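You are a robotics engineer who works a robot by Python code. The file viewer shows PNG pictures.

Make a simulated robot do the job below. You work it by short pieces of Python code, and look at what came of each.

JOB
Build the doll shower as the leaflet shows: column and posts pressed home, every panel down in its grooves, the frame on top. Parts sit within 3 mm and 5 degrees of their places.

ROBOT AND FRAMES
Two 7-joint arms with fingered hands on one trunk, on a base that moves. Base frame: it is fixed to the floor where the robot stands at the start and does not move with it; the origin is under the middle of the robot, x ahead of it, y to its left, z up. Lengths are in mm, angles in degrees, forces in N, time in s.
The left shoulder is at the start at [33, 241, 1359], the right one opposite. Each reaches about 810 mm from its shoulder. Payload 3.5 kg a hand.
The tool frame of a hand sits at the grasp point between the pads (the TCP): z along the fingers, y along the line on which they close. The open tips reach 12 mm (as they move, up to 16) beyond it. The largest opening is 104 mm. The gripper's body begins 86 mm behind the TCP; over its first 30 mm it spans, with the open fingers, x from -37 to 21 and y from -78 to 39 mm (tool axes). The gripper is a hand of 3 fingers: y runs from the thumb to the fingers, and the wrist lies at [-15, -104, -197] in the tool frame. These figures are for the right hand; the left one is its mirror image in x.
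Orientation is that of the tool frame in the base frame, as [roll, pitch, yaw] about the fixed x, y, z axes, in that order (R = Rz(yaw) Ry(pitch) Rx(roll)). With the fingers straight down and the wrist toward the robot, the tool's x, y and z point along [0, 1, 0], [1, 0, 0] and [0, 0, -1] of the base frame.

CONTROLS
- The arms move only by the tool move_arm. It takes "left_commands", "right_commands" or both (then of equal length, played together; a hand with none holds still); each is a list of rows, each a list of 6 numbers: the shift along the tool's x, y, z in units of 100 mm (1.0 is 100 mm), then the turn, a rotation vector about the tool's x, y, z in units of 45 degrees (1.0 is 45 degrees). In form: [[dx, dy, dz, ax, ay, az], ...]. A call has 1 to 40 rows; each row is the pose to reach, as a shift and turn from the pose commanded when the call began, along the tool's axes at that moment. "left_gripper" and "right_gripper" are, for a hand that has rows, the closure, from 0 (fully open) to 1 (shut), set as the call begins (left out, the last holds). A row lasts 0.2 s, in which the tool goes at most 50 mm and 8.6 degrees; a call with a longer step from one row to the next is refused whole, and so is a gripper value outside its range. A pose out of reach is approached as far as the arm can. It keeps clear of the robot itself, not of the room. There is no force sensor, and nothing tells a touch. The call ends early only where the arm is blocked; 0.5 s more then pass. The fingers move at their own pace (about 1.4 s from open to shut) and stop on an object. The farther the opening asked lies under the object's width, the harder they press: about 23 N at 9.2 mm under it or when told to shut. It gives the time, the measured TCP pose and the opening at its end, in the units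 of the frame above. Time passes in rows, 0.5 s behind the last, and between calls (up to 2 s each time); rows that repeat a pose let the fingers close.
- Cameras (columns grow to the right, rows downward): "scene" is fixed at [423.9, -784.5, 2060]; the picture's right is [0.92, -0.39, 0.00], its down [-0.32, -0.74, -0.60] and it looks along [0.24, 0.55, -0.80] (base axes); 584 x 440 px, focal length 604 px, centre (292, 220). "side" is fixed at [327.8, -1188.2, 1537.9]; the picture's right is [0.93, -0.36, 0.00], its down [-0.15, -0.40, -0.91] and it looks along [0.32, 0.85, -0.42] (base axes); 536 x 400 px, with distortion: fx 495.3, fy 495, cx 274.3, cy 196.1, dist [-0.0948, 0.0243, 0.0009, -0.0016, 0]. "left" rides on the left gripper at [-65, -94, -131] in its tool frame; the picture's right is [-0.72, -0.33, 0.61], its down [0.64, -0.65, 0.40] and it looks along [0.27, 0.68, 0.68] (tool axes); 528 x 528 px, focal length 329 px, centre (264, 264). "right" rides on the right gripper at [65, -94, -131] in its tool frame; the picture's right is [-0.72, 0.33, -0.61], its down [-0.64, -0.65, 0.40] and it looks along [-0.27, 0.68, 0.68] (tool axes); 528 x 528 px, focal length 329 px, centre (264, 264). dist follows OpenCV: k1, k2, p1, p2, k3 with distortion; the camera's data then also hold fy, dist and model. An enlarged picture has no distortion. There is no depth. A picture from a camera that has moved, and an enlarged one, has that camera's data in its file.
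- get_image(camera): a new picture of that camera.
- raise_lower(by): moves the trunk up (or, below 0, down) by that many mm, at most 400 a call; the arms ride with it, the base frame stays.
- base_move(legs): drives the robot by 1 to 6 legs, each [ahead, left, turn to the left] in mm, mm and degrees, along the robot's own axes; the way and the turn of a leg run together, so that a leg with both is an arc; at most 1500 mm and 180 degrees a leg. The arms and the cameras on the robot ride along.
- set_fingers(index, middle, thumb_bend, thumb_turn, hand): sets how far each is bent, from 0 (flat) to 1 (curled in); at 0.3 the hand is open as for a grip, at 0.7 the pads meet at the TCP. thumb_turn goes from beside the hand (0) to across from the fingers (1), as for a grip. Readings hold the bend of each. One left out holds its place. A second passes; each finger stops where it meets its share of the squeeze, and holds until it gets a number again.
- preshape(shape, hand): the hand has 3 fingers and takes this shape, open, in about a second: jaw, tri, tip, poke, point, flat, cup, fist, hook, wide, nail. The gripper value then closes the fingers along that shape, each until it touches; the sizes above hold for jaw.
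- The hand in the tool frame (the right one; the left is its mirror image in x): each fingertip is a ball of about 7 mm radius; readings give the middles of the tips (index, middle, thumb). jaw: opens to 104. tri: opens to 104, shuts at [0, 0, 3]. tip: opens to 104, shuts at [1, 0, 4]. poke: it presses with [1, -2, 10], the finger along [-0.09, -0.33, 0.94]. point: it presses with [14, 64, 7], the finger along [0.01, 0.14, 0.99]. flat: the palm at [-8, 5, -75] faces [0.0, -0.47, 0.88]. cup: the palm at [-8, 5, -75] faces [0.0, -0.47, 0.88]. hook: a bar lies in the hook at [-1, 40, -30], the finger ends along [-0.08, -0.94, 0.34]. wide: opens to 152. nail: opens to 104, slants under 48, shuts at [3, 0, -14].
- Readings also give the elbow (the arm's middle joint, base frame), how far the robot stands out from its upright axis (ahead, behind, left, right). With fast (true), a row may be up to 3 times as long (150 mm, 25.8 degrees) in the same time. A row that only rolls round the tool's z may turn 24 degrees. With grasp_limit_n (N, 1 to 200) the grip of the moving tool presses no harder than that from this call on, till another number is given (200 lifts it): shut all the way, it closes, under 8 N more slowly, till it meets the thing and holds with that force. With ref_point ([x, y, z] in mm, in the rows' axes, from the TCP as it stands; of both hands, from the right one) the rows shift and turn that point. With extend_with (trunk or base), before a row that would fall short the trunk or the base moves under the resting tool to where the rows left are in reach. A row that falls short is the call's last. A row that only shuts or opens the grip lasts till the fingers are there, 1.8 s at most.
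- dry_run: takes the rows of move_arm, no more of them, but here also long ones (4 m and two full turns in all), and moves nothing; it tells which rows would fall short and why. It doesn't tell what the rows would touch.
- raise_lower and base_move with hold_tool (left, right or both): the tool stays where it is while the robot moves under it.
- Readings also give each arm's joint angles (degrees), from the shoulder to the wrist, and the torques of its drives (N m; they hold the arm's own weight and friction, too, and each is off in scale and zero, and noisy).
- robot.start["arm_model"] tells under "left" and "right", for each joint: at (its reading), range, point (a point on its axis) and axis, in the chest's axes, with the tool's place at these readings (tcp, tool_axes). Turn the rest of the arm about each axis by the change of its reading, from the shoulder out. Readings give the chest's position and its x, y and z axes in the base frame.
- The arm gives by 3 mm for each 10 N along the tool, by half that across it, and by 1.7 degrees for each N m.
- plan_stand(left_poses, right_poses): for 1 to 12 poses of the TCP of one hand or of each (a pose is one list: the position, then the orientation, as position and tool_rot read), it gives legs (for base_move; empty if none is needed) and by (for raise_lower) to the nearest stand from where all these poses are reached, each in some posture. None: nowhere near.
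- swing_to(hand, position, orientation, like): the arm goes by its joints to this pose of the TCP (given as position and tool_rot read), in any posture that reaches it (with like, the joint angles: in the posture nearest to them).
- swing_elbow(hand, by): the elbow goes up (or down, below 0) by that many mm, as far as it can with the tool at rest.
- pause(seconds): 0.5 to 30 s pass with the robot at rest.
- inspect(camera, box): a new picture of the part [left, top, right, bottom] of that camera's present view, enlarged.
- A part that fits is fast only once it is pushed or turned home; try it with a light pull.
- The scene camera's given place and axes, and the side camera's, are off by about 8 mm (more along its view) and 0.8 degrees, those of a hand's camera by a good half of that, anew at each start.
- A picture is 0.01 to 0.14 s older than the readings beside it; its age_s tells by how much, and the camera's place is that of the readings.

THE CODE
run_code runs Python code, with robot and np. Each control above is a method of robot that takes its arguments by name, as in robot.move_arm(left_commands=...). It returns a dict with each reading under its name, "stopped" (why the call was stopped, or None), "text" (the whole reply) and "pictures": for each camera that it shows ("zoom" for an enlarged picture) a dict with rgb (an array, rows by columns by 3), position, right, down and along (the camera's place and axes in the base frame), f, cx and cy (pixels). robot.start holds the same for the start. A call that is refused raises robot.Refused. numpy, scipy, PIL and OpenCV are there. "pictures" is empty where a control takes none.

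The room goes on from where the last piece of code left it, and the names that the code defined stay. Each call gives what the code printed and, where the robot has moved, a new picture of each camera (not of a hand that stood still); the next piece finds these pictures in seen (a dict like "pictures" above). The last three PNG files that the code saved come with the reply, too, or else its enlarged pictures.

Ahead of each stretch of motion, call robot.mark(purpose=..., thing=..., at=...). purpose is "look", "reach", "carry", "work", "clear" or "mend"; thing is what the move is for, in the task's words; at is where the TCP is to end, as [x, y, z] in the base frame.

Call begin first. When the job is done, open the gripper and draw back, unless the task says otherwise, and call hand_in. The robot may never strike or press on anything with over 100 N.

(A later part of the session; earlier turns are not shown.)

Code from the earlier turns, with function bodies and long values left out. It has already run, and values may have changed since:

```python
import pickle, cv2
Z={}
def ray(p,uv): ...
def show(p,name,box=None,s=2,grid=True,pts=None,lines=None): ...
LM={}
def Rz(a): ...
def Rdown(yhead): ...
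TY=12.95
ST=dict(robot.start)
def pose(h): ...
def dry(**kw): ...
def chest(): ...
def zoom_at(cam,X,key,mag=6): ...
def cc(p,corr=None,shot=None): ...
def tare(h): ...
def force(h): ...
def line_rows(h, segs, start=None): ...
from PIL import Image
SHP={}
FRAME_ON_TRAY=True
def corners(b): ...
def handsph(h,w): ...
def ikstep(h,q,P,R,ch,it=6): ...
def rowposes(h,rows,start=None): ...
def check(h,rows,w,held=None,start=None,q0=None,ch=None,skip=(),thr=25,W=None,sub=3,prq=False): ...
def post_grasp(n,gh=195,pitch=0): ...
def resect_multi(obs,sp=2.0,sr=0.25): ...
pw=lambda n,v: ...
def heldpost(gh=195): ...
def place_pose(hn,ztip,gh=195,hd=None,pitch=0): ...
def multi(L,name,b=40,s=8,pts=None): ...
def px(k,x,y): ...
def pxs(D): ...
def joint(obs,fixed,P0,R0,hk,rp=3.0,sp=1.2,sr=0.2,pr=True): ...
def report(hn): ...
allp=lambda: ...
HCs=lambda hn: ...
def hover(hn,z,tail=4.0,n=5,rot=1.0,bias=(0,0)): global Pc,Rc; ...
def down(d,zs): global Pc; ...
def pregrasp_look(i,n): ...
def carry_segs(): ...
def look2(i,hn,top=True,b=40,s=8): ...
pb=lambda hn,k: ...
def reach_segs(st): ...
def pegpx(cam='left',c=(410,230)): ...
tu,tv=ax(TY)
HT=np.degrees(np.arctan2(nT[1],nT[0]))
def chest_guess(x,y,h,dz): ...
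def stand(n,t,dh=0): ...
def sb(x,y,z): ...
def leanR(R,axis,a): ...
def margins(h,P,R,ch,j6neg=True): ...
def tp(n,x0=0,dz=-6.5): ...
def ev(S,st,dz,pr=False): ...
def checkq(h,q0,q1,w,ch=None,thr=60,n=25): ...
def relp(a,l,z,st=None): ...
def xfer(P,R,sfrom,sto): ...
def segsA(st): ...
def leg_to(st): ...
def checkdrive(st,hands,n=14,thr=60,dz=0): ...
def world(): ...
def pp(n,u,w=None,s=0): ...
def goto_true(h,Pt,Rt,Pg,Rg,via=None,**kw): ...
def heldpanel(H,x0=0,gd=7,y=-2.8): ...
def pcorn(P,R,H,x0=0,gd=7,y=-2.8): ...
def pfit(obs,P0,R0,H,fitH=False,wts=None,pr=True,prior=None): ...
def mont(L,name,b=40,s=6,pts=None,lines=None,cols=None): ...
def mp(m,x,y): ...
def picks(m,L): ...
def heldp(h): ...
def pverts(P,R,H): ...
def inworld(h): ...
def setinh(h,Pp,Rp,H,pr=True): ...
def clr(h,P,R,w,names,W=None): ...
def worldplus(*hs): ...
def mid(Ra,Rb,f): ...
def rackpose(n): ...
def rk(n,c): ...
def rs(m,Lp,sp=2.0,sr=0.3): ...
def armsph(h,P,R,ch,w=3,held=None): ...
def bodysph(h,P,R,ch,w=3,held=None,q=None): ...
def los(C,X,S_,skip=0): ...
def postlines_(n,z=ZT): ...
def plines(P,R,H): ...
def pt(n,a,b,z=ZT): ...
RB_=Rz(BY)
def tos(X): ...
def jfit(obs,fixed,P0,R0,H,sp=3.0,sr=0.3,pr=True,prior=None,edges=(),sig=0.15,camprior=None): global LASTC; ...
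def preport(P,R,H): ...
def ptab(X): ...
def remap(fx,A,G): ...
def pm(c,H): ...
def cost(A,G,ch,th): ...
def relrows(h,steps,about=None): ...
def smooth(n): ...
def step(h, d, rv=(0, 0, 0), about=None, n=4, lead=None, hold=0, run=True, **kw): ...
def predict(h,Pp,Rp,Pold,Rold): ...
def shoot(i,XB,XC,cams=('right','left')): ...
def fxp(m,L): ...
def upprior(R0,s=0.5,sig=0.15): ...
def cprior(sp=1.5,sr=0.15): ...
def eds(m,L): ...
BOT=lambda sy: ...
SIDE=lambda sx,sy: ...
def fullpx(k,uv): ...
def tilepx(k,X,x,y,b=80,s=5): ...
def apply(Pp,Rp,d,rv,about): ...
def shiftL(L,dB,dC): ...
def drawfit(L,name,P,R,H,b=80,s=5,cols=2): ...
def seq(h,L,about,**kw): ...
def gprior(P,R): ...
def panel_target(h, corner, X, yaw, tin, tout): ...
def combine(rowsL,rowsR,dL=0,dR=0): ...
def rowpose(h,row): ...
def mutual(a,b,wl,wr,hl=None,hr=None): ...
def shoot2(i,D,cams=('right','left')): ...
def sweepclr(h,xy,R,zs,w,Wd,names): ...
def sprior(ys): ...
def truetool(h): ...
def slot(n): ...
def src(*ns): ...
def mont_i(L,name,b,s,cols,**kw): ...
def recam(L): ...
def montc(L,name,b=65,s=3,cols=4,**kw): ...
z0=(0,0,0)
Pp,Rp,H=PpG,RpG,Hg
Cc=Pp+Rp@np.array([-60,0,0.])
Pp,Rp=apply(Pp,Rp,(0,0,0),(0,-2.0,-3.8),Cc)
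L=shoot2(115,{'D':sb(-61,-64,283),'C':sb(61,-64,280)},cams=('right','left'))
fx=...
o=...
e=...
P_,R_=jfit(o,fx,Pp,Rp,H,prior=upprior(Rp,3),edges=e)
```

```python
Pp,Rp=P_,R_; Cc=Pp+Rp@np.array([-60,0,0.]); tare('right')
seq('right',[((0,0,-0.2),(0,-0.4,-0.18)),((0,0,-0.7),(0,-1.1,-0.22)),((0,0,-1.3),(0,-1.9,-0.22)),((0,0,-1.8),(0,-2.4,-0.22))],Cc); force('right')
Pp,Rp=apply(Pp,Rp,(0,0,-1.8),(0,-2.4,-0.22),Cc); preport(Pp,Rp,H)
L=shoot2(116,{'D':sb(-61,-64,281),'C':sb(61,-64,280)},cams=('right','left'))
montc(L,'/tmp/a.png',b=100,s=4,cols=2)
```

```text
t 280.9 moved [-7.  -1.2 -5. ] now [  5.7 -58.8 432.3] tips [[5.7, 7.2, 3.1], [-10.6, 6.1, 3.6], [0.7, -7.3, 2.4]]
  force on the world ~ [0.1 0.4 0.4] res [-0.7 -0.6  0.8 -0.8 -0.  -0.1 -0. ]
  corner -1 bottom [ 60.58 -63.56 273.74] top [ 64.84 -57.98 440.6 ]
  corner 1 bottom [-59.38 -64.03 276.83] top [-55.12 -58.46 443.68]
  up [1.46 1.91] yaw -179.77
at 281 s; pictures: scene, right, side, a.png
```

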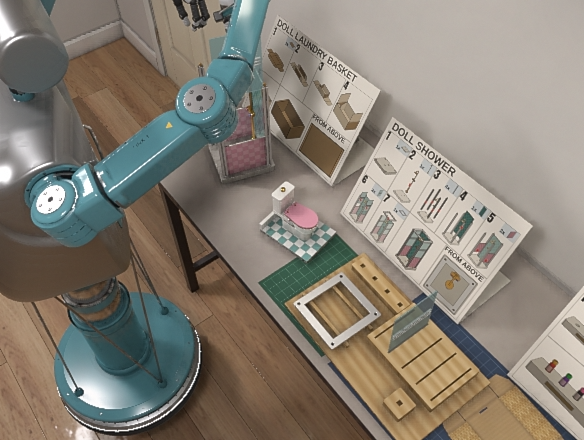

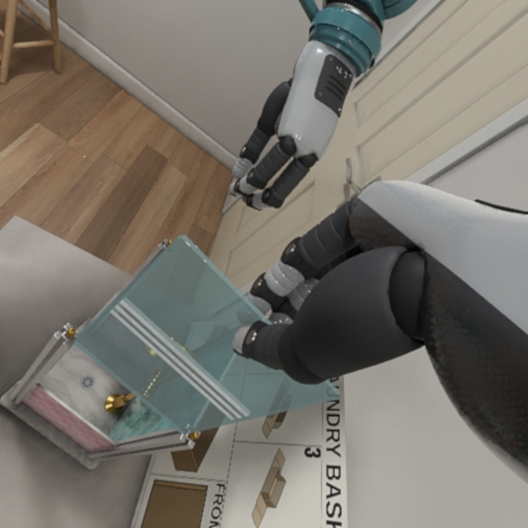

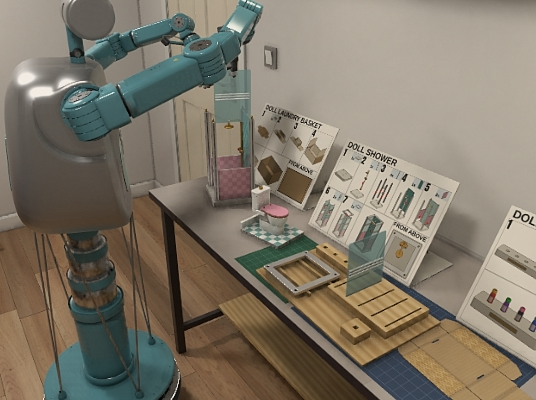

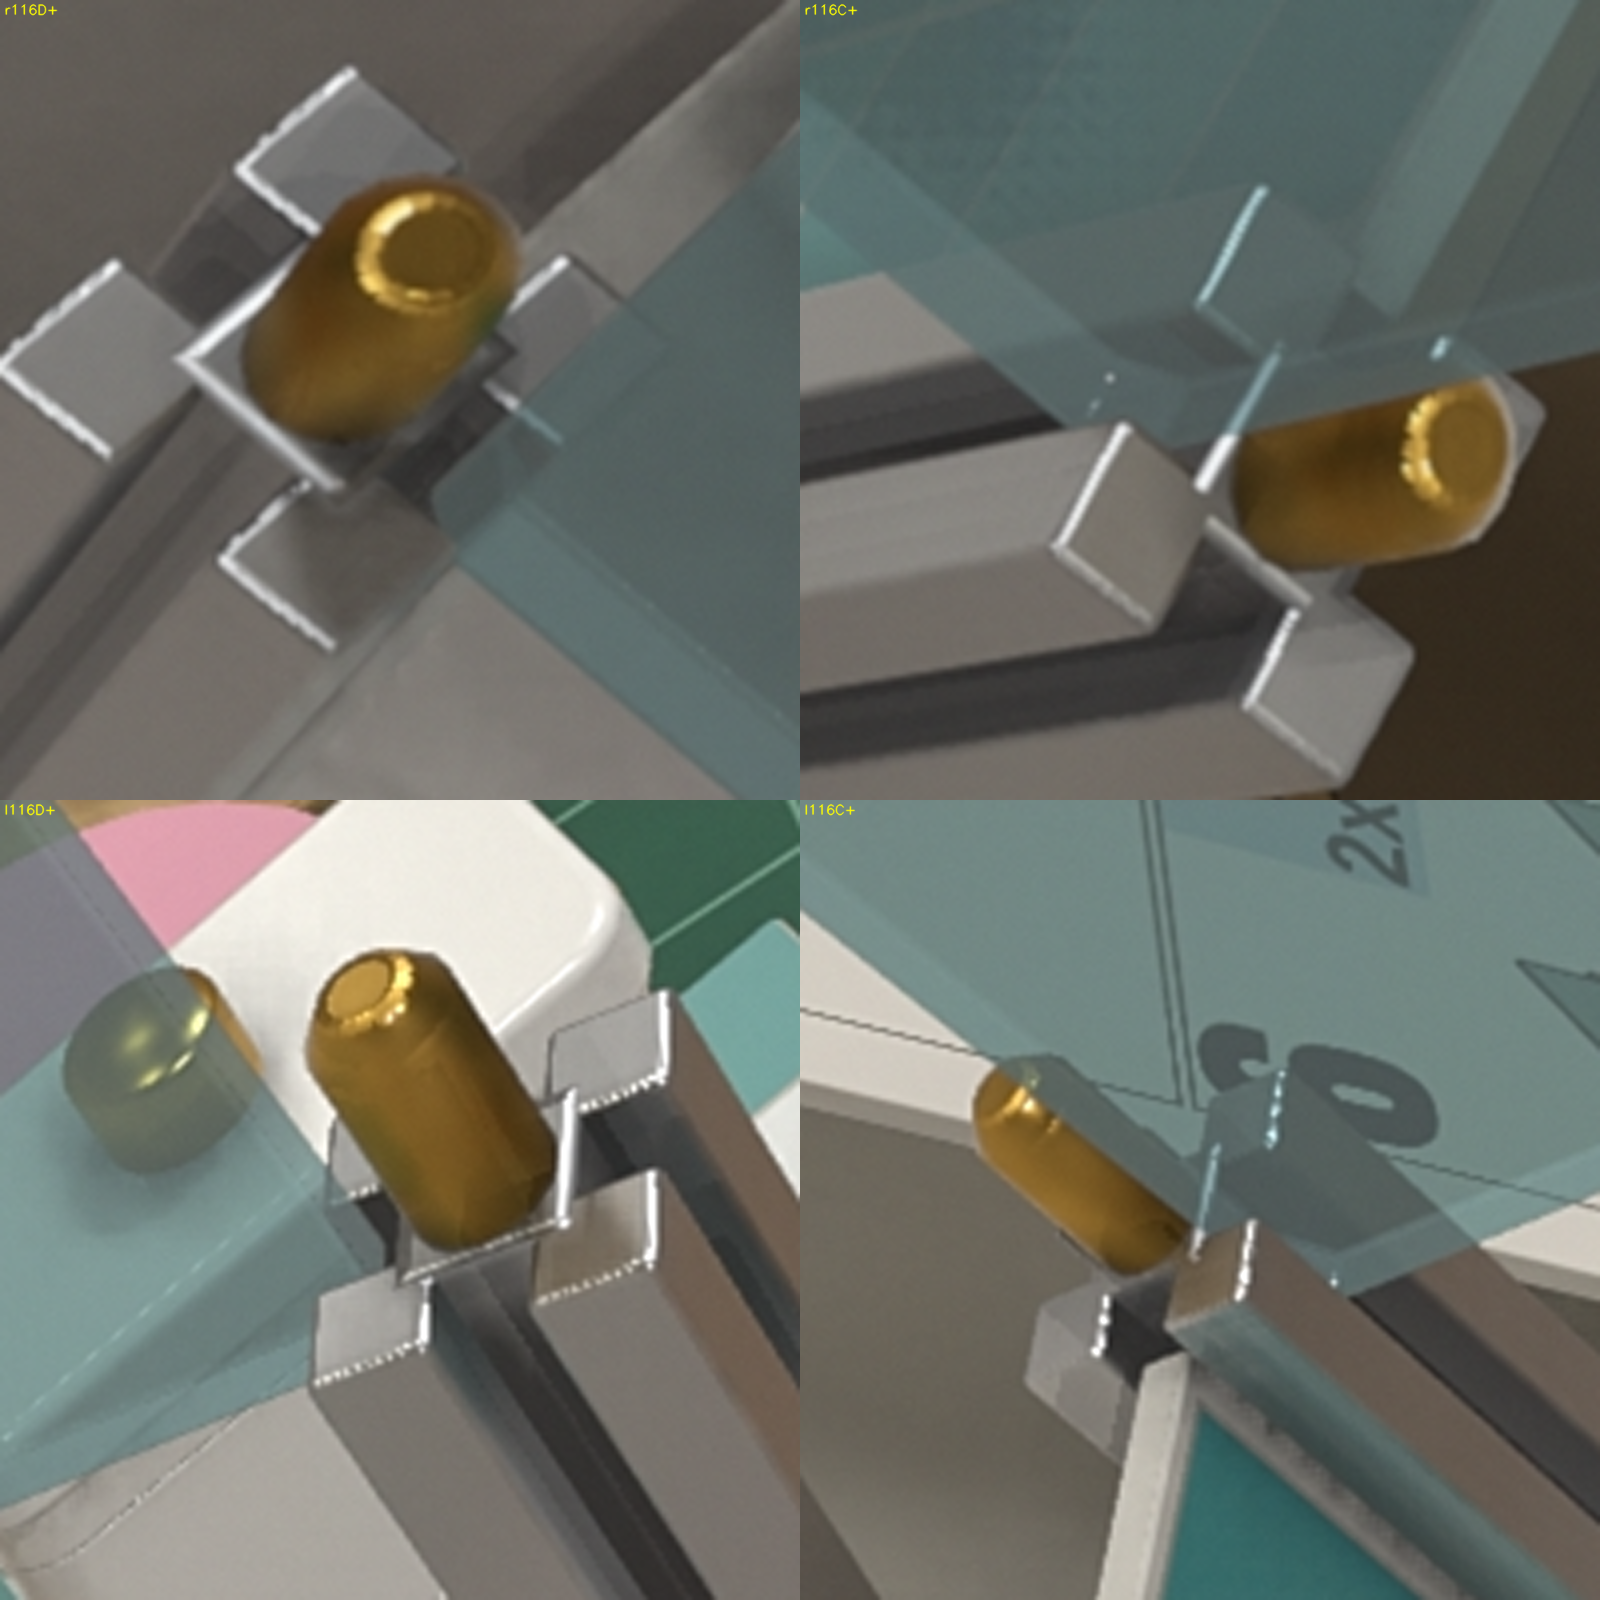

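```python
fx=fxp('a',[('D',-7,-2,116,256),('D',-2,-7,109,463),('D',2,-7,215,560),('D',7,-7,334,653),('D',-7,2,231,170),('D',-7,7,352,64),('D',2,7,567,253),('D',7,7,668,348),('D',7,2,563,445),
('C',-7,-7,1049,546),('C',-7,-2,1123,420),('C',-2,-7,1152,627),('C',2,-7,1241,707),('C',7,-7,1344,785),('C',7,-2,1415,655),('C',-7,2,1195,306),('C',-7,7,1262,184),('C',7,7,1548,415),
('D',-7,-7,672,988),('D',-7,-2,669,1080),('D',-7,2,661,1167),('D',-7,7,658,1266),('D',-2,7,535,1306),('D',2,7,429,1348),('D',7,7,311,1388),
('C',-7,-7,1284,1067),('C',-7,-2,1275,1146),('C',-7,2,1257,1218),('C',-7,7,1246,1298),('C',7,7,1024,1381)])
o=picks('a',[((1,1,'b','s'),431,494)])
e=eds('a',[(SIDE(-1,1),1590,355),(SIDE(-1,1),1250,433),(BOT(1),810,207),(BOT(1),1070,424),(BOT(1),720,787),(BOT(1),470,570),(SIDE(1,1),790,152),(BOT(-1),1590,1198),(BOT(-1),1360,1293),(BOT(-1),10,1505),(BOT(-1),300,1386),(SIDE(-1,-1),810,908),(SIDE(-1,-1),980,1047),(SIDE(1,1),66,812),(SIDE(1,1),310,1143)])
L2=shoot2(116,{'tf':Pp+Rp@[60,0,H],'tb':Pp+Rp@[-60,0,H]},cams=('right',))
montc(L2,'/tmp/b.png',b=100,s=3,cols=2)
```

```text
at 281 s; pictures: b.png
```

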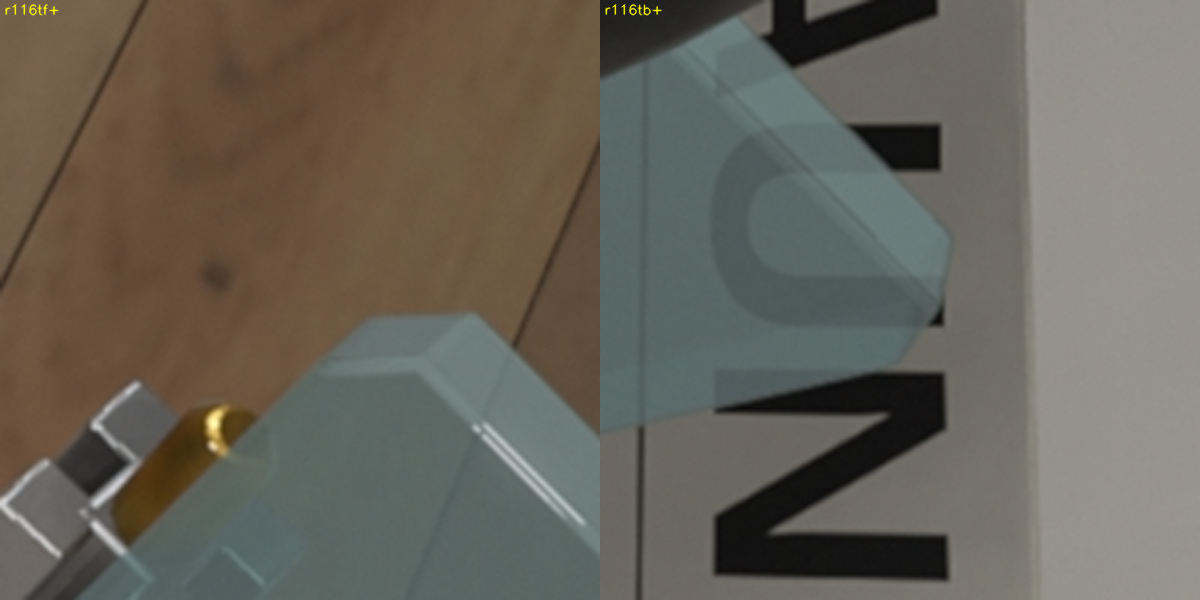

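```python
o2=o+picks('b',[((1,-1,'t','e'),473,312),((1,-1,'t','s'),371,317),((1,1,'t','e'),421,368),((1,1,'t','s'),316,375),((-1,-1,'t','e'),954,238),((-1,1,'t','e'),940,310),((-1,1,'t','s'),902,363)])
P_,R_=jfit(o2,fx,Pp,Rp,H,edges=e); preport(P_,R_,H)
Pt,Rt=truetool('right'); print('true tcp',np.round(tos(Pt),1),'axes',np.round(np.degrees(RB_.T@Rt),1))
pn=Pt+Rt@np.array([0,-0.5,3.0]); print('pinch',np.round(tos(pn),1),'in panel',np.round(R_.T@(pn-P_),1))
Wd=world()
for rv in [(0,0,0),(2,-1,0)]:
    Pn,Rn=apply(Pt,Rt,(-4,-5.5,0),rv,pn); print(sweepclr('right',tos(Pn)[:2],Rn,np.arange(430,262,-4),14,Wd,['postD','pegD','postC','pegC','head','head2','neck','green']))
```

```text
panel res [[-0.3, 0.1], [-0.1, 0.4], [0.1, -0.2], [-0.1, 0.1], [0.2, -0.5], [-0.4, 0.1], [-0.4, 0.0], [0.5, 0.1]]
fixed rms 0.14 [] edges [-0.16 -0.21 -0.1  -0.08 -0.18 -0.02  0.33  0.07  0.1   0.    0.    0.34  0.31 -0.06 -0.05]
 cam left [-0.92  2.95 -1.83 -0.47  0.04 -0.04]
 cam right [-3.44  0.6  -4.12  0.49 -0.32 -0.12]
  corner -1 bottom [ 60.78 -63.67 272.69] top [ 65.01 -57.66 439.53]
  corner 1 bottom [-59.18 -63.8  275.74] top [-54.95 -57.8  442.58]
  up [1.45 2.06] yaw -179.94
true tcp [  3.1 -57.4 429.4] axes [[-57.   -6.2  -0.1]
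 [ -6.2  56.9   2.8]
 [ -0.2   2.8 -57.2]]
pinch [  3.2 -57.7 426.4] in panel [  1.5  -0.5 152.3]
{'postD': (40.2, 'finger', np.int64(266)), 'pegD': (44.1, 'finger', np.int64(266)), 'postC': (42.0, 'finger', np.int64(282)), 'pegC': (46.8, 'finger', np.int64(298)), 'head': (29.7, 'finger', np.int64(266)), 'head2': (26.2, 'finger', np.int64(266)), 'neck': (27.7, 'finger', np.int64(266)), 'green': (46.8, 'finger', np.int64(278))}
{'postD': (39.7, 'finger', np.int64(266)), 'pegD': (43.2, 'finger', np.int64(266)), 'postC': (42.0, 'finger', np.int64(282)), 'pegC': (46.8, 'finger', np.int64(294)), 'head': (30.5, 'finger', np.int64(266)), 'head2': (26.7, 'finger', np.int64(266)), 'neck': (29.1, 'finger', np.int64(266)), 'green': (46.8, 'finger', np.int64(278))}
at 281 s; pictures: none, as the robot has not moved
```

```python
tare('right'); P,R=pose('right'); pin=P+R@np.array([0,-0.5,3.0])
S2=[]
for dz,f,g in [(-2,0.15,0.05),(-5,0.5,0.2),(-9,0.85,0.45),(-15,1,0.7),(-24,1,0.9),(-37,1,1),(-50,1,1)]:
    S2.append(((-3.9*f,-5.8*f,dz),(0,-0.6*g,-1.0*g)))
seq('right',S2,pin); force('right')
Pn=sb(0,-64,224.2); Rn=RB_@Rz(180)
L=shoot2(117,{'D':sb(-61,-64,281),'C':sb(61,-64,280),'t':Pn+Rn@[60,0,H],'u':Pn+Rn@[-60,0,H]},cams=('right','left'))
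montc(L,'/tmp/a.png',b=100,s=2,cols=4)
```

```text
t 282.8 moved [ -4.   -5.7 -51.1] now [  1.7 -64.4 381.2] tips [[5.4, 5.4, 4.3], [-11.6, 5.2, 4.4], [-1.0, -7.9, 2.9]]
  force on the world ~ [ 0.4 -0.6  1.5] res [-0.7 -0.1  0.9  0.1 -0.2 -0.1 -0. ]
at 283 s; pictures: scene, right, side, a.png
```

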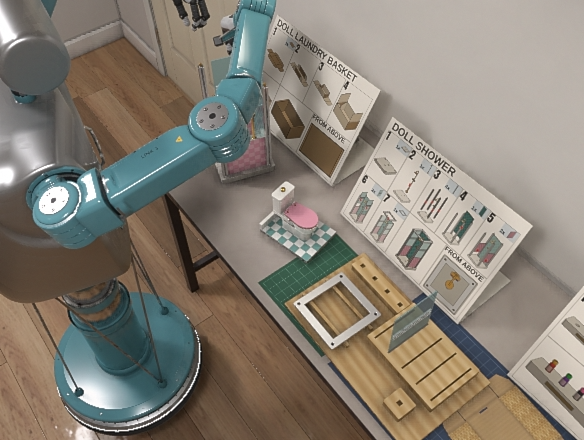

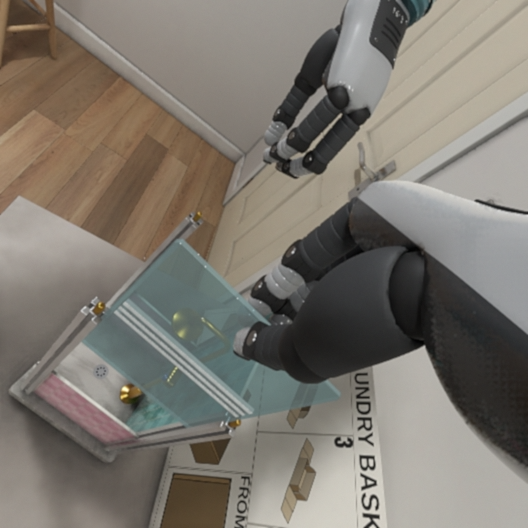

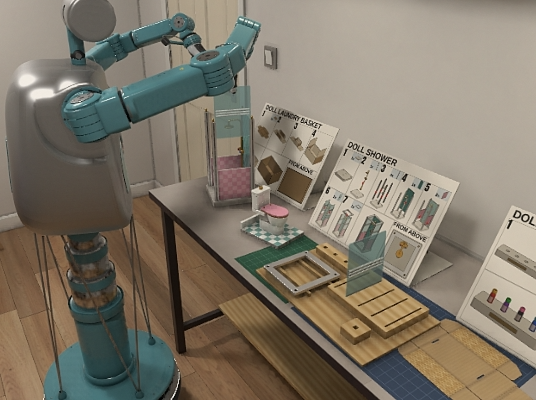

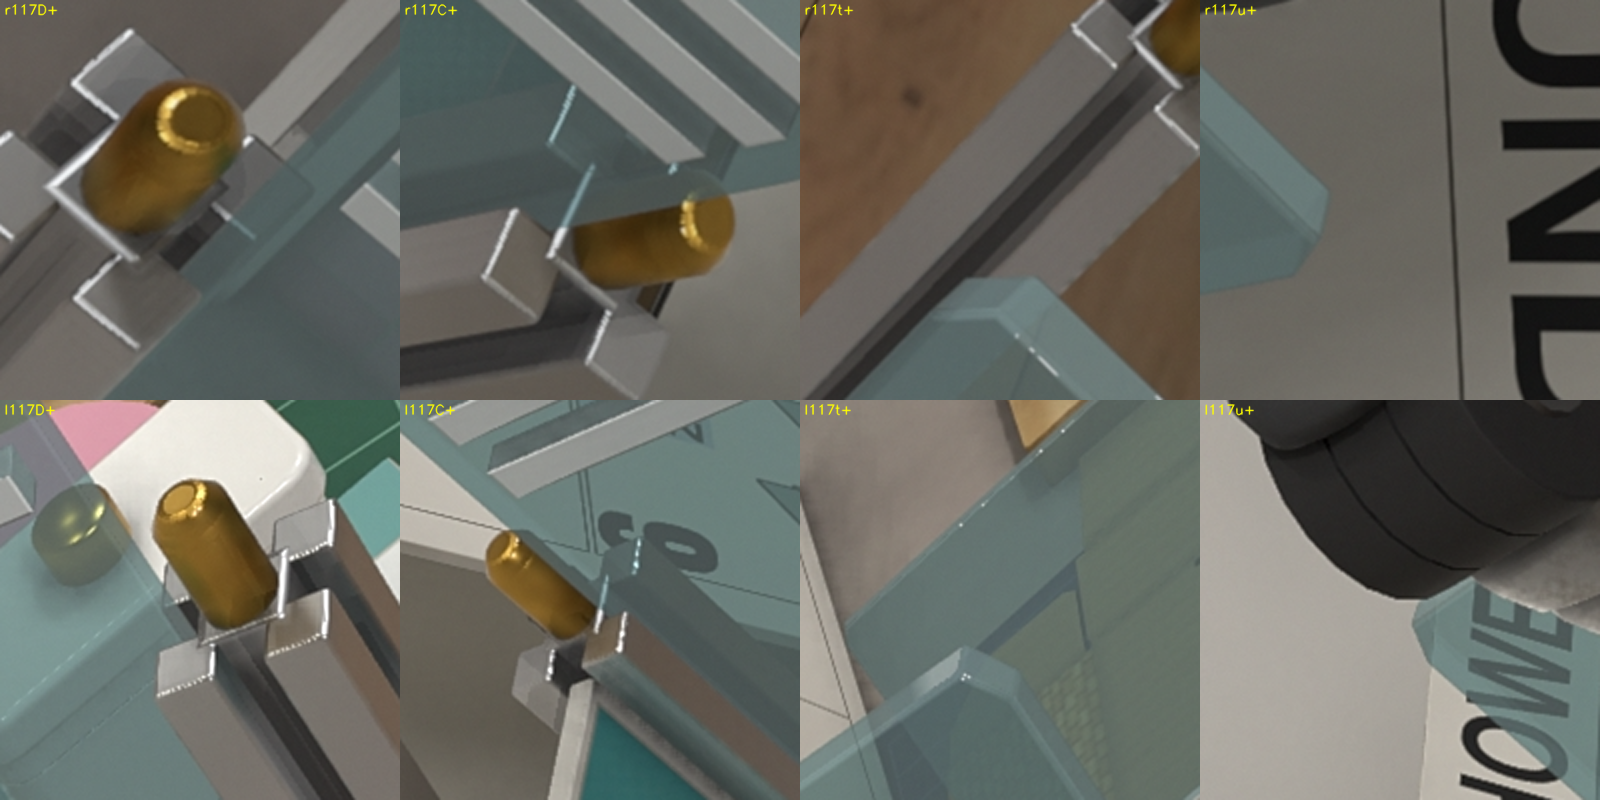

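```python
fx=fxp('a',[('D',-7,-2,10,130),('D',2,-7,72,298),('D',7,-7,139,350),('D',-7,2,70,82),('D',-7,7,131,28),('D',2,7,250,134),('D',7,7,313,186),('D',7,2,255,240),('D',7,-2,202,295),
('C',-7,-7,481,278),('C',-7,-2,516,206),('C',-2,-7,533,320),('C',2,-7,584,362),('C',7,-2,668,334),('C',-7,2,548,143),
('D',-7,-7,335,499),('D',-7,-2,333,545),('D',-7,2,329,589),('D',-7,7,328,638),('D',-2,7,267,658),('D',2,7,214,679),('D',7,7,155,698),
('C',-7,-7,642,535),('C',-7,-2,638,574),('C',-7,2,628,612),('C',-7,7,623,651),('C',7,7,512,693)])
o=picks('a',[((1,-1,'t','e'),1034,277),((1,-1,'t','s'),968,280),((1,1,'t','e'),1000,316),((1,1,'t','s'),934,319),((-1,-1,'t','e'),1330,191),((-1,1,'t','e'),1320,238),((-1,1,'t','s'),1295,274),
((1,1,'t','e'),965,646),((1,1,'t','s'),1010,666),((1,-1,'t','e'),966,678),((-1,-1,'t','e'),1412,627),((-1,-1,'t','s'),1422,657)])
P_,R_=jfit(o,fx,Pn,Rn,H,prior=sprior(-64),camprior=cprior(2,0.2)); preport(P_,R_,H)
Pt,Rt=truetool('right'); print('true tcp',np.round(tos(Pt),1))
pn=Pt+Rt@np.array([0,-0.5,3.0]); print('pinch',np.round(tos(pn),1),'in panel',np.round(R_.T@(pn-P_),1))
```

```text
panel res [[-0.1, 0.4], [0.1, -0.2], [-0.1, 0.2], [0.1, -0.5], [-0.3, 0.0], [-0.3, 0.0], [0.6, -0.0], [0.1, 0.3], [0.3, -0.3], [-0.4, -0.1], [0.3, 0.0], [-0.1, 0.0]]
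fixed rms 0.12 [] edges []
 cam left [-1.81  1.73 -1.57 -0.32 -0.06  0.08]
 cam right [-3.37  1.49 -1.59  0.31 -0.38 -0.04]
  corner -1 bottom [ 60.99 -64.2  222.84] top [ 61.08 -63.93 389.84]
  corner 1 bottom [-59.01 -63.9  222.9 ] top [-58.92 -63.63 389.9 ]
  up [0.03 0.09] yaw 179.86
true tcp [ -0.9 -62.4 380.6]
pinch [ -0.9 -62.8 377.6] in panel [  1.9  -1.  154.7]
at 283 s; pictures: none, as the robot has not moved
```

```python
tare('right'); P,R=pose('right'); pin=P+R@np.array([0,-0.5,3.0])
seq('right',[((-0.1,0,-7),z0),((-0.3,0,-21),z0),((-0.4,0,-38),z0),((-0.4,0,-55),z0),((-0.4,0,-72),z0),((-0.4,0,-87),z0),((-0.4,0,-98),z0),((-0.4,0,-105),z0),((-0.4,0,-108),z0)],pin); F=force('right')
zoom_at('right',sb(-45,-66,111),'r118f'); zoom_at('right',sb(45,-66,111),'r118g'); zoom_at('left',sb(-35,-62,111),'l118f')
Image.fromarray(np.hstack([show(Z[k],None,s=1,grid=False) for k in('r118f','r118g','l118f')])).save('/tmp/a.png')
```

```text
t 285.1 moved [  -0.7    0.3 -106.9] now [  0.9 -64.2 274.3] tips [[5.3, 5.9, 3.0], [-11.9, 4.4, 4.1], [-1.0, -7.9, 2.9]]
  force on the world ~ [-0.4  2.8 -0.5] res [ 0.7 -0.1 -0.3  0.5 -0.2  0.   0. ]
at 285 s; pictures: scene, right, side, a.png
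```

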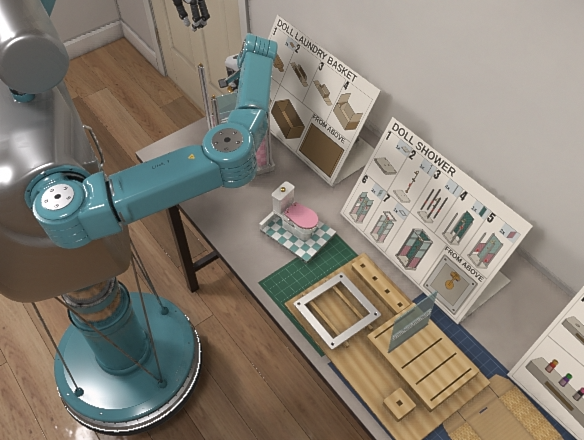

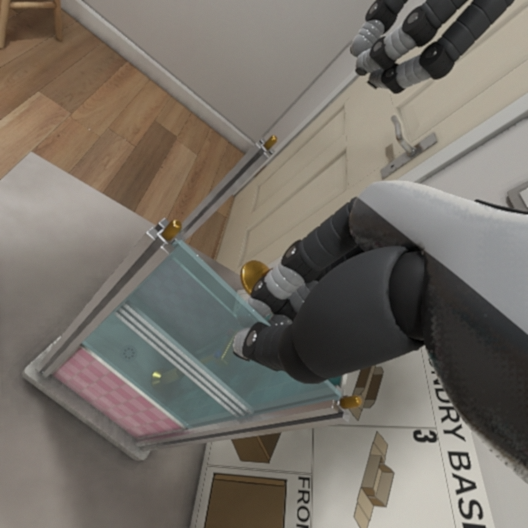

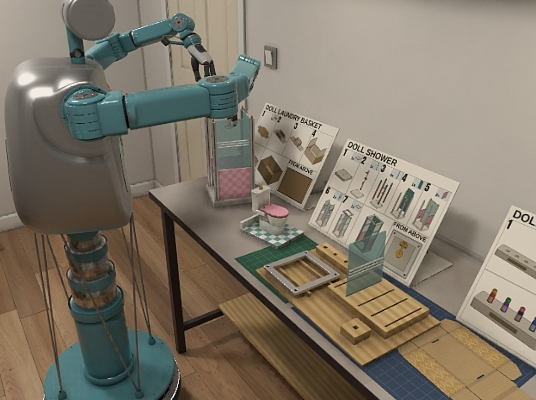

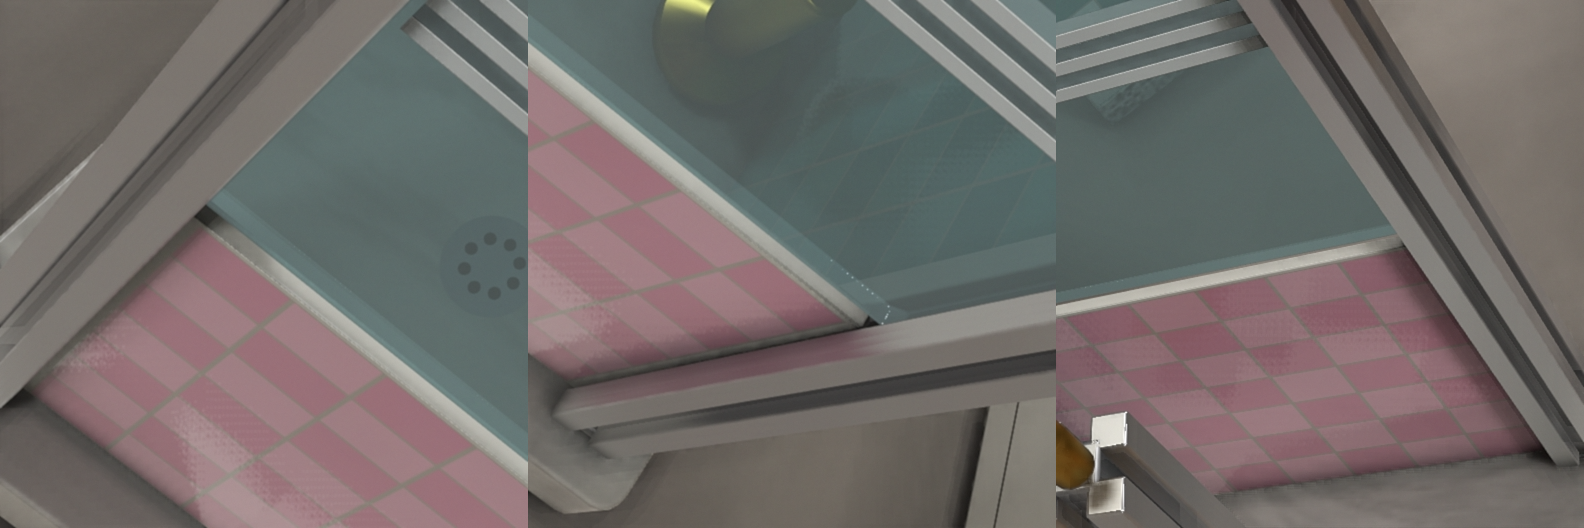

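```python
tare('right')
robot.mark(purpose='work',thing='first glass side panel',at=[float(v) for v in np.round(sb(0,-64,267))])
seq('right',[((0,0,-2.8),z0),((0,0,-5.5),z0),((0,0,-7.2),z0)],pin); F=force('right')
zoom_at('right',sb(-45,-66,111),'r119f'); zoom_at('right',sb(45,-66,111),'r119g'); zoom_at('left',sb(-35,-62,111),'l119f')
Image.fromarray(np.hstack([show(Z[k],None,s=1,grid=False) for k in('r119f','r119g','l119f')])).save('/tmp/a.png')
```

```text
t 285.9 moved [-0.   0.3 -6.9] now [  0.9 -63.9 267.4] tips [[5.3, 5.9, 3.0], [-11.9, 4.4, 4.1], [-1.0, -7.9, 2.9]]
  force on the world ~ [-0.7 -0.6 -3.6] res [-0.5  0.1  0.4  0.  -0.1 -0.   0. ]
at 286 s; pictures: scene, right, side, a.png
```

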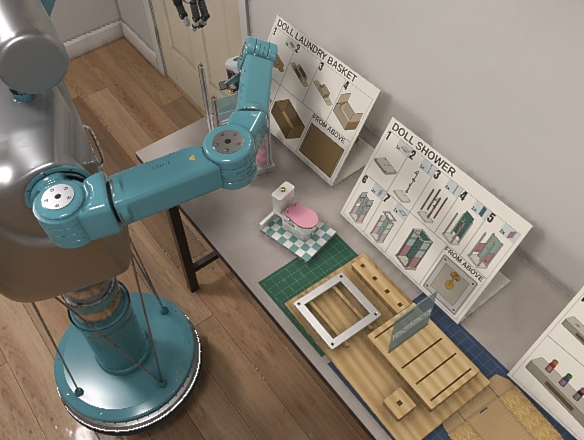

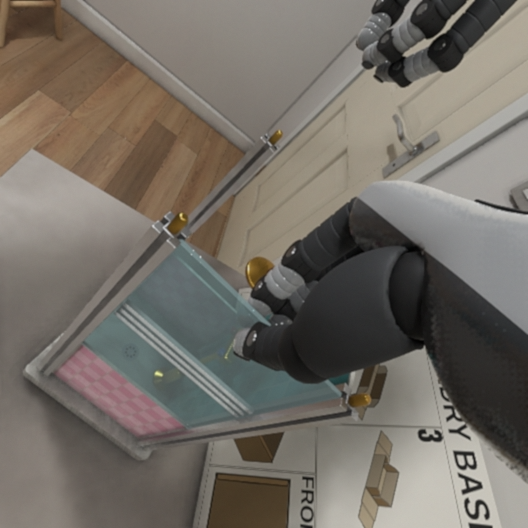

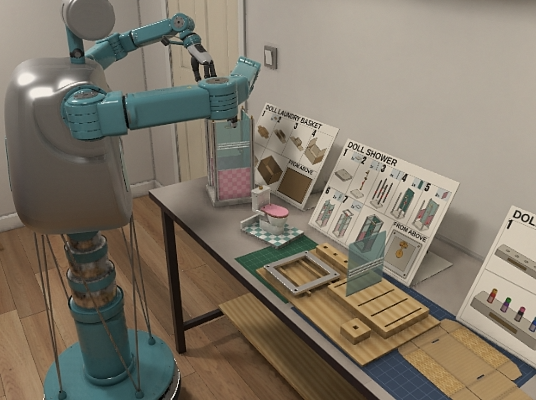

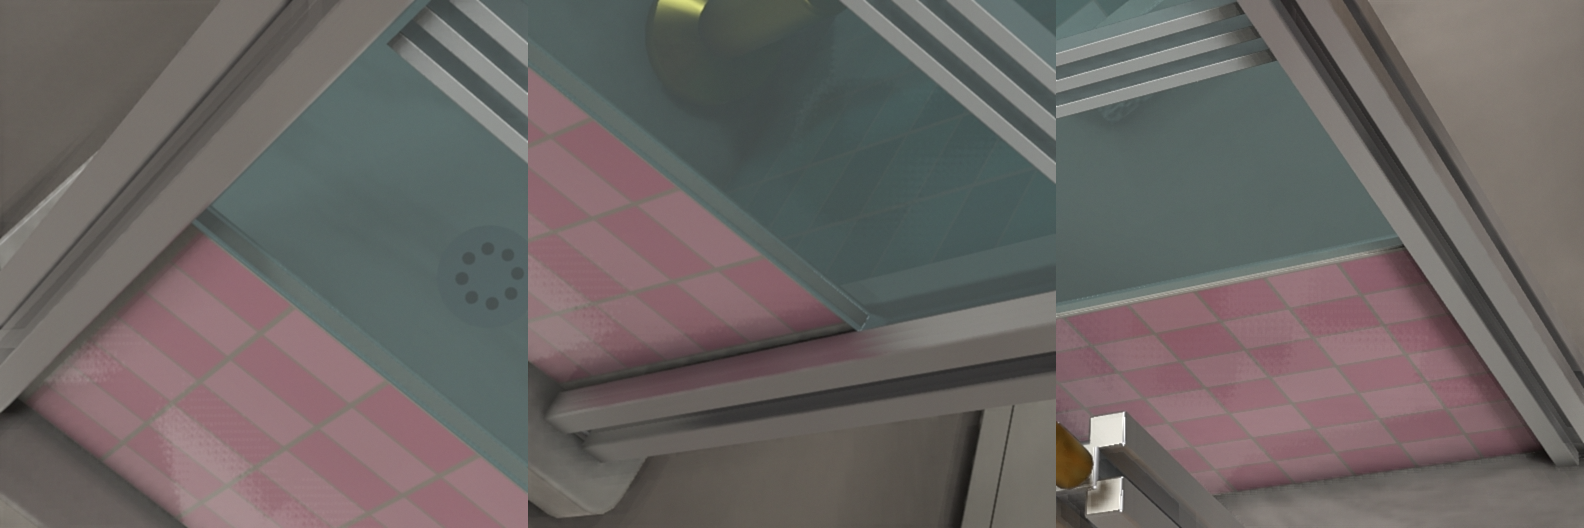

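```python
SHP['glassR']=((0,-64,109.2+83.5),0,167)
zoom_at('scene',np.array([778,-185,805.]),'sc120',4); zoom_at('side',np.array([778,-185,805.]),'si120',5)
Image.fromarray(np.vstack([cv2.resize(Z['sc120']['rgb'],(1168,880),interpolation=cv2.INTER_CUBIC),cv2.resize(Z['si120']['rgb'],(1168,872),interpolation=cv2.INTER_CUBIC)])).save('/tmp/a.png')
print({k:v for k,v in LM.items() if k[0]=='f'}); W=world(); print(W['tray'],W['table'])
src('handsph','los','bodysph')
```

```text
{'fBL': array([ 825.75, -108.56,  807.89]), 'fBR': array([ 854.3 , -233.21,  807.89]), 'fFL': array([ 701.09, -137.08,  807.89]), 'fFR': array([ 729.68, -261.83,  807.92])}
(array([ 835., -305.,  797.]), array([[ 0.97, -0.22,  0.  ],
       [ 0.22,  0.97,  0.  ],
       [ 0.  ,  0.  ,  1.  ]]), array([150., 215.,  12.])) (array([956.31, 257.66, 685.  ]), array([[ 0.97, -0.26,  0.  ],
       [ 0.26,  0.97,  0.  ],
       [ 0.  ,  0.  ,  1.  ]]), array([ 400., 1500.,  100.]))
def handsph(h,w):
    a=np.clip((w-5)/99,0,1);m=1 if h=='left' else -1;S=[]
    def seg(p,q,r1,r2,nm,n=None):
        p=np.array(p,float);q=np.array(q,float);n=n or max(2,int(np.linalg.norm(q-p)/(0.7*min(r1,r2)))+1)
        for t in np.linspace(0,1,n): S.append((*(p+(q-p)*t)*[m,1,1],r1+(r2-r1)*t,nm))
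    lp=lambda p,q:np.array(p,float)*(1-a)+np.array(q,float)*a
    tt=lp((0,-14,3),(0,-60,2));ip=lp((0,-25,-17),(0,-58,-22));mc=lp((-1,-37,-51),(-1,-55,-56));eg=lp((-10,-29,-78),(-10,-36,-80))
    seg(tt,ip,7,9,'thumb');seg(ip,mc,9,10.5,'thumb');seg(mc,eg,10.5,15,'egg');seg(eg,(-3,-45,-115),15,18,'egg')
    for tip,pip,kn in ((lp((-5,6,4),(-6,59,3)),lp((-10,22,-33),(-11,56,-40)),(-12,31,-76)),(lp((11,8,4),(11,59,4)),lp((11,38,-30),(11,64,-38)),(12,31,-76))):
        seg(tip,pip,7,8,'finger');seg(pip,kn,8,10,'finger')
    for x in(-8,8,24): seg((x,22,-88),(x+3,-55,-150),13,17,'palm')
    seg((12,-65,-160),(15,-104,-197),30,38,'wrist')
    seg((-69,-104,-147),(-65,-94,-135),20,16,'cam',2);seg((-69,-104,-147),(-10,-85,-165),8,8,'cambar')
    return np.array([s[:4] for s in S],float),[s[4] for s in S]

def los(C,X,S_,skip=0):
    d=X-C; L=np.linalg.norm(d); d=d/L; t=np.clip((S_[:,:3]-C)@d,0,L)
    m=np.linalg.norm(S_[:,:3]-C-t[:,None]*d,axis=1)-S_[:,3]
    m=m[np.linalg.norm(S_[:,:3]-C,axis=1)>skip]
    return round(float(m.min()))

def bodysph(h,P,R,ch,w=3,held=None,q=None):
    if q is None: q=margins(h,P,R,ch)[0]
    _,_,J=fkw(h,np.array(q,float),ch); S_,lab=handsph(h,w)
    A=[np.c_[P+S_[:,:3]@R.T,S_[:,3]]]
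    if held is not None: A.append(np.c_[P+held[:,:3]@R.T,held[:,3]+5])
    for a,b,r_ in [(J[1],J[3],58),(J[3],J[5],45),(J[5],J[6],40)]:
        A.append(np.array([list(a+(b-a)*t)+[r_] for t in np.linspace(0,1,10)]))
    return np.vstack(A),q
at 286 s; pictures: a.png
```

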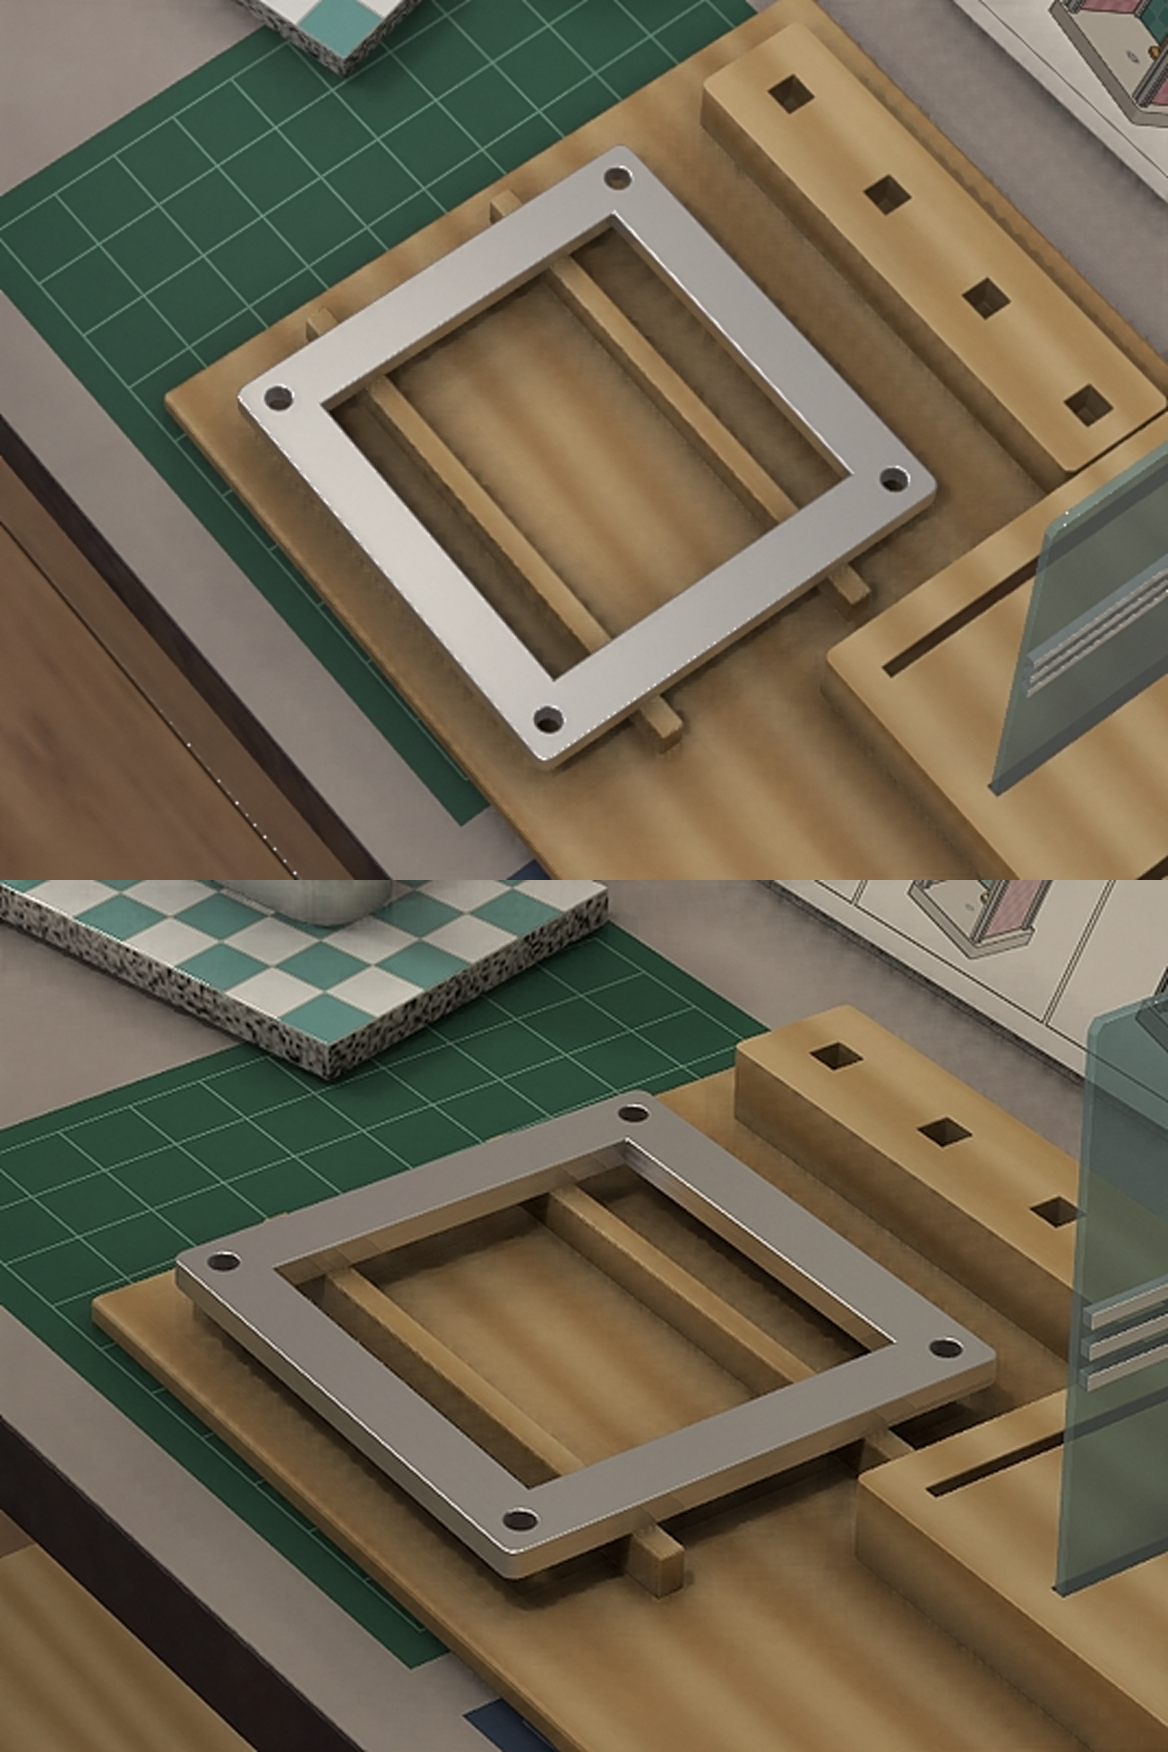

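```python
def tri2(obs):
    A=[];b_=[]
    for k,uv in obs:
        C0,d=ray(cc(Z[k]),np.array(uv,float)); d=d/np.linalg.norm(d); M=np.eye(3)-np.outer(d,d); A.append(M); b_.append(M@C0)
    return np.linalg.lstsq(np.vstack(A),np.hstack(b_),rcond=None)[0]
FC=np.mean([LM[k] for k in('fBL','fBR','fFL','fFR')],axis=0); Rt_=np.c_[tu,tv,[0,0,1.]]
w_,h__=Z['si120']['rgb'].shape[1],Z['si120']['rgb'].shape[0]
sc=lambda x,y:('sc120',(x/2,y/2)); si=lambda x,y:('si120',(x*w_/1168,(y-880)*h__/872))
for n,o_ in dict(hFL=[sc(278,398),si(223,1261)],hBL=[sc(618,178),si(632,1113)],hBR=[sc(894,479),si(945,1348)],hFR=[sc(548,720),si(520,1520)],
  inFL=[sc(320,405),si(273,1269)],inFR=[sc(556,680),si(531,1488)],inBR=[sc(853,474),si(897,1343)],inBL=[sc(614,212),si(627,1138)],
  railFa=[sc(661,741),si(659,1561)],railFb=[sc(683,726),si(685,1550)],rack=[sc(829,655),si(859,1480)],slot=[sc(888,672),si(930,1491)]).items():
    X=tri2(o_); print(n,np.round(X,1),np.round(Rt_.T@(X-FC),1))
def onv(k_uv,X0):
    # height on the upright line through X0
    k,uv=k_uv; C0,d=ray(cc(Z[k]),np.array(uv,float)); t=(X0-C0)[:2]@d[:2]/(d[:2]@d[:2]); return (C0+d*t)[2]
Xr=tri2([sc(661,741),si(659,1561)]); print('rail foot',onv(si(659,1597),Xr),'top',Xr[2])
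Xc=FC+Rt_@np.array([-72.5,-72.5,0]); print('frame top/bottom',onv(si(516,1554),Xc),onv(si(516,1581),Xc))
```

```text
hFL [ 701.  -137.2  808. ] [-64.   64.    0.1]
hBL [ 825.7 -108.7  807.9] [63.9 63.8 -0. ]
hBR [ 854.5 -233.   807.6] [ 64.1 -63.8  -0.3]
hFR [ 729.6 -261.9  808. ] [-64.1 -64.    0.1]
inFL [ 711.6 -144.   807.4] [-55.2  54.9  -0.4]
inFR [ 736.8 -251.8  808.3] [-54.8 -55.8   0.4]
inBR [ 844.5 -226.7  807.4] [ 55.8 -55.4  -0.5]
inBL [ 819.6 -118.9  807.6] [55.6 55.2 -0.3]
railFa [ 758.3 -277.   799.7] [-39.5 -85.2  -8.2]
railFb [ 765.9 -275.3  799.7] [-31.7 -85.2  -8.2]
rack [ 810.8 -275.6  808.4] [ 12.  -95.5   0.5]
slot [ 823.  -287.7  810.5] [  21.2 -110.1    2.6]
rail foot 789.5785970572675 top 799.6569352846867
frame top/bottom 807.1303798783142 799.600564098151
at 286 s; pictures: none, as the robot has not moved
```

```python
_world3=world
def world():
    W=_world3()
    W['tray']=(np.array([835.,-305,787.5]),Rt_,np.array([150.,215,2.5]))
    W['rack']=(FC+Rt_@np.array([11+70,-95-105,-8.0]),Rt_,np.array([70,105,10.5]))
    for s in(-1,1): W['rail%d'%s]=(FC+Rt_@np.array([s*35.6,0,-13.3]),Rt_,np.array([4,85.5,5.1]))
    W['block']=(FC+Rt_@np.array([125,-10,-4.]),Rt_,np.array([22,85,15]))
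    if FRAME_ON_TRAY[0]:
        for s in(-1,1):
            W['barv%d'%s]=(FC+Rt_@np.array([0,s*64.5,-4.1]),Rt_,np.array([73.5,9,4.1])); W['baru%d'%s]=(FC+Rt_@np.array([s*64.5,0,-4.1]),Rt_,np.array([9,73.5,4.1]))
    return W
FRAME_ON_TRAY=[True]
TS3=stand(290,-480); cur=tuple(ST['robot x, y, heading'])
PgL,RgL=tp('glass1',0,-8),Rdown(TY-90)
PfR,RfR=FC+Rt_@np.array([-1,-64.5,-0.9]),Rdown(TY+90)
PhL=PgL+[0,0,195]; 
PwR,RwR=np.array([TS3[0],TS3[1],0])+Rz(HT)@np.array([410,-240,1140.]),Rdown(HT+62)
f=lambda P,R:xfer(P,R,TS3,cur)
PL0,RL0=pose('left'); PR0,RR0=pose('right')
a1=f(PhL,RgL); b1=f(PwR,RwR); print(np.round(tos(a1[0])),np.round(tos(b1[0])))
rowsR=line_rows('right',[([(PR0+[0,0,30],RR0)],dict(v=16)),([(PR0+RB_@np.array([-5,-30,72]),RR0),b1],dict(v=40,blend=20))])
rowsL=line_rows('left',[([(sb(-25,0,362),mid(RL0,a1[1],0.5)),a1],dict(v=36,blend=25))]); print(len(rowsL),len(rowsR))
qR=check('right',rowsR,14,None,thr=25,prq=True); qL=check('left',rowsL,14,None,thr=45,prq=True)
a,b=combine(rowsL,rowsR,4,0); mutual(a,b,20,20); dry(left=a,right=b)
# the picks, as seen from the new stand
ch=chest(); print(type(ch),len(ch))
```

```text
[  -4. -202.  343.] [ -59. -396.  340.]
12 15
    3 [ 742.  316. 1094.] [101.   9. -87.  69. 113. -60. -32.] el [ 611.  -32. 1260.] err 0.0
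    6 [ 731.  270. 1138.] [106.  18. -86.  79. 115. -63. -28.] el [ 604.  -79. 1284.] err 0.0
    9 [ 704.  162. 1140.] [109.  39. -87. 101. 112. -62. -17.] el [ 564. -187. 1287.] err 0.0
    12 [ 677.   53. 1140.] [111.  60. -87. 114. 112. -64. -14.] el [ 492. -270. 1277.] err 0.0
    15 [ 661.  -12. 1140.] [112.  72. -87. 118. 113. -68. -16.] el [ 440. -304. 1265.] err 0.0
check 15 rows: glassR/finger 2@1, glassR/thumb 9@1 | q end [112.  72. -87. 118. 113. -68. -16.] err 0.0
    3 [ 707.  453. 1161.] [111.  57. -87.  97. 117. -72. -28.] el [ 449.  696. 1282.] err 0.0
    6 [ 721.  348. 1159.] [110.  41. -86.  91. 118. -69. -29.] el [ 511.  637. 1292.] err 0.0
    9 [ 726.  242. 1149.] [108.  24. -87.  83. 118. -67. -29.] el [ 556.  560. 1294.] err 0.0
    12 [ 728.  178. 1143.] [107.  12. -86.  73. 118. -67. -32.] el [ 573.  502. 1292.] err 0.0
check 12 rows: all clear | q end [107.  12. -86.  73. 118. -67. -32.] err 0.0
gap between arms [130, 127, 125, 128, 129, 129, 129, 130, 131, 133, 135, 138, 139, 130, 117, 110]
dry: every row is in reach
left fingertips at the last pose, as now bent (base frame): [[722.0, 164.0, 1140.0], [739.0, 164.0, 1140.0], [728.0, 191.0, 1141.0]]
right fingertips at the last pose, as now bent (base frame): [[661.0, -4.0, 1137.0], [675.0, -13.0, 1136.0], [660.0, -19.0, 1137.0]]
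<class 'tuple'> 2
at 286 s; pictures: scene, side
```

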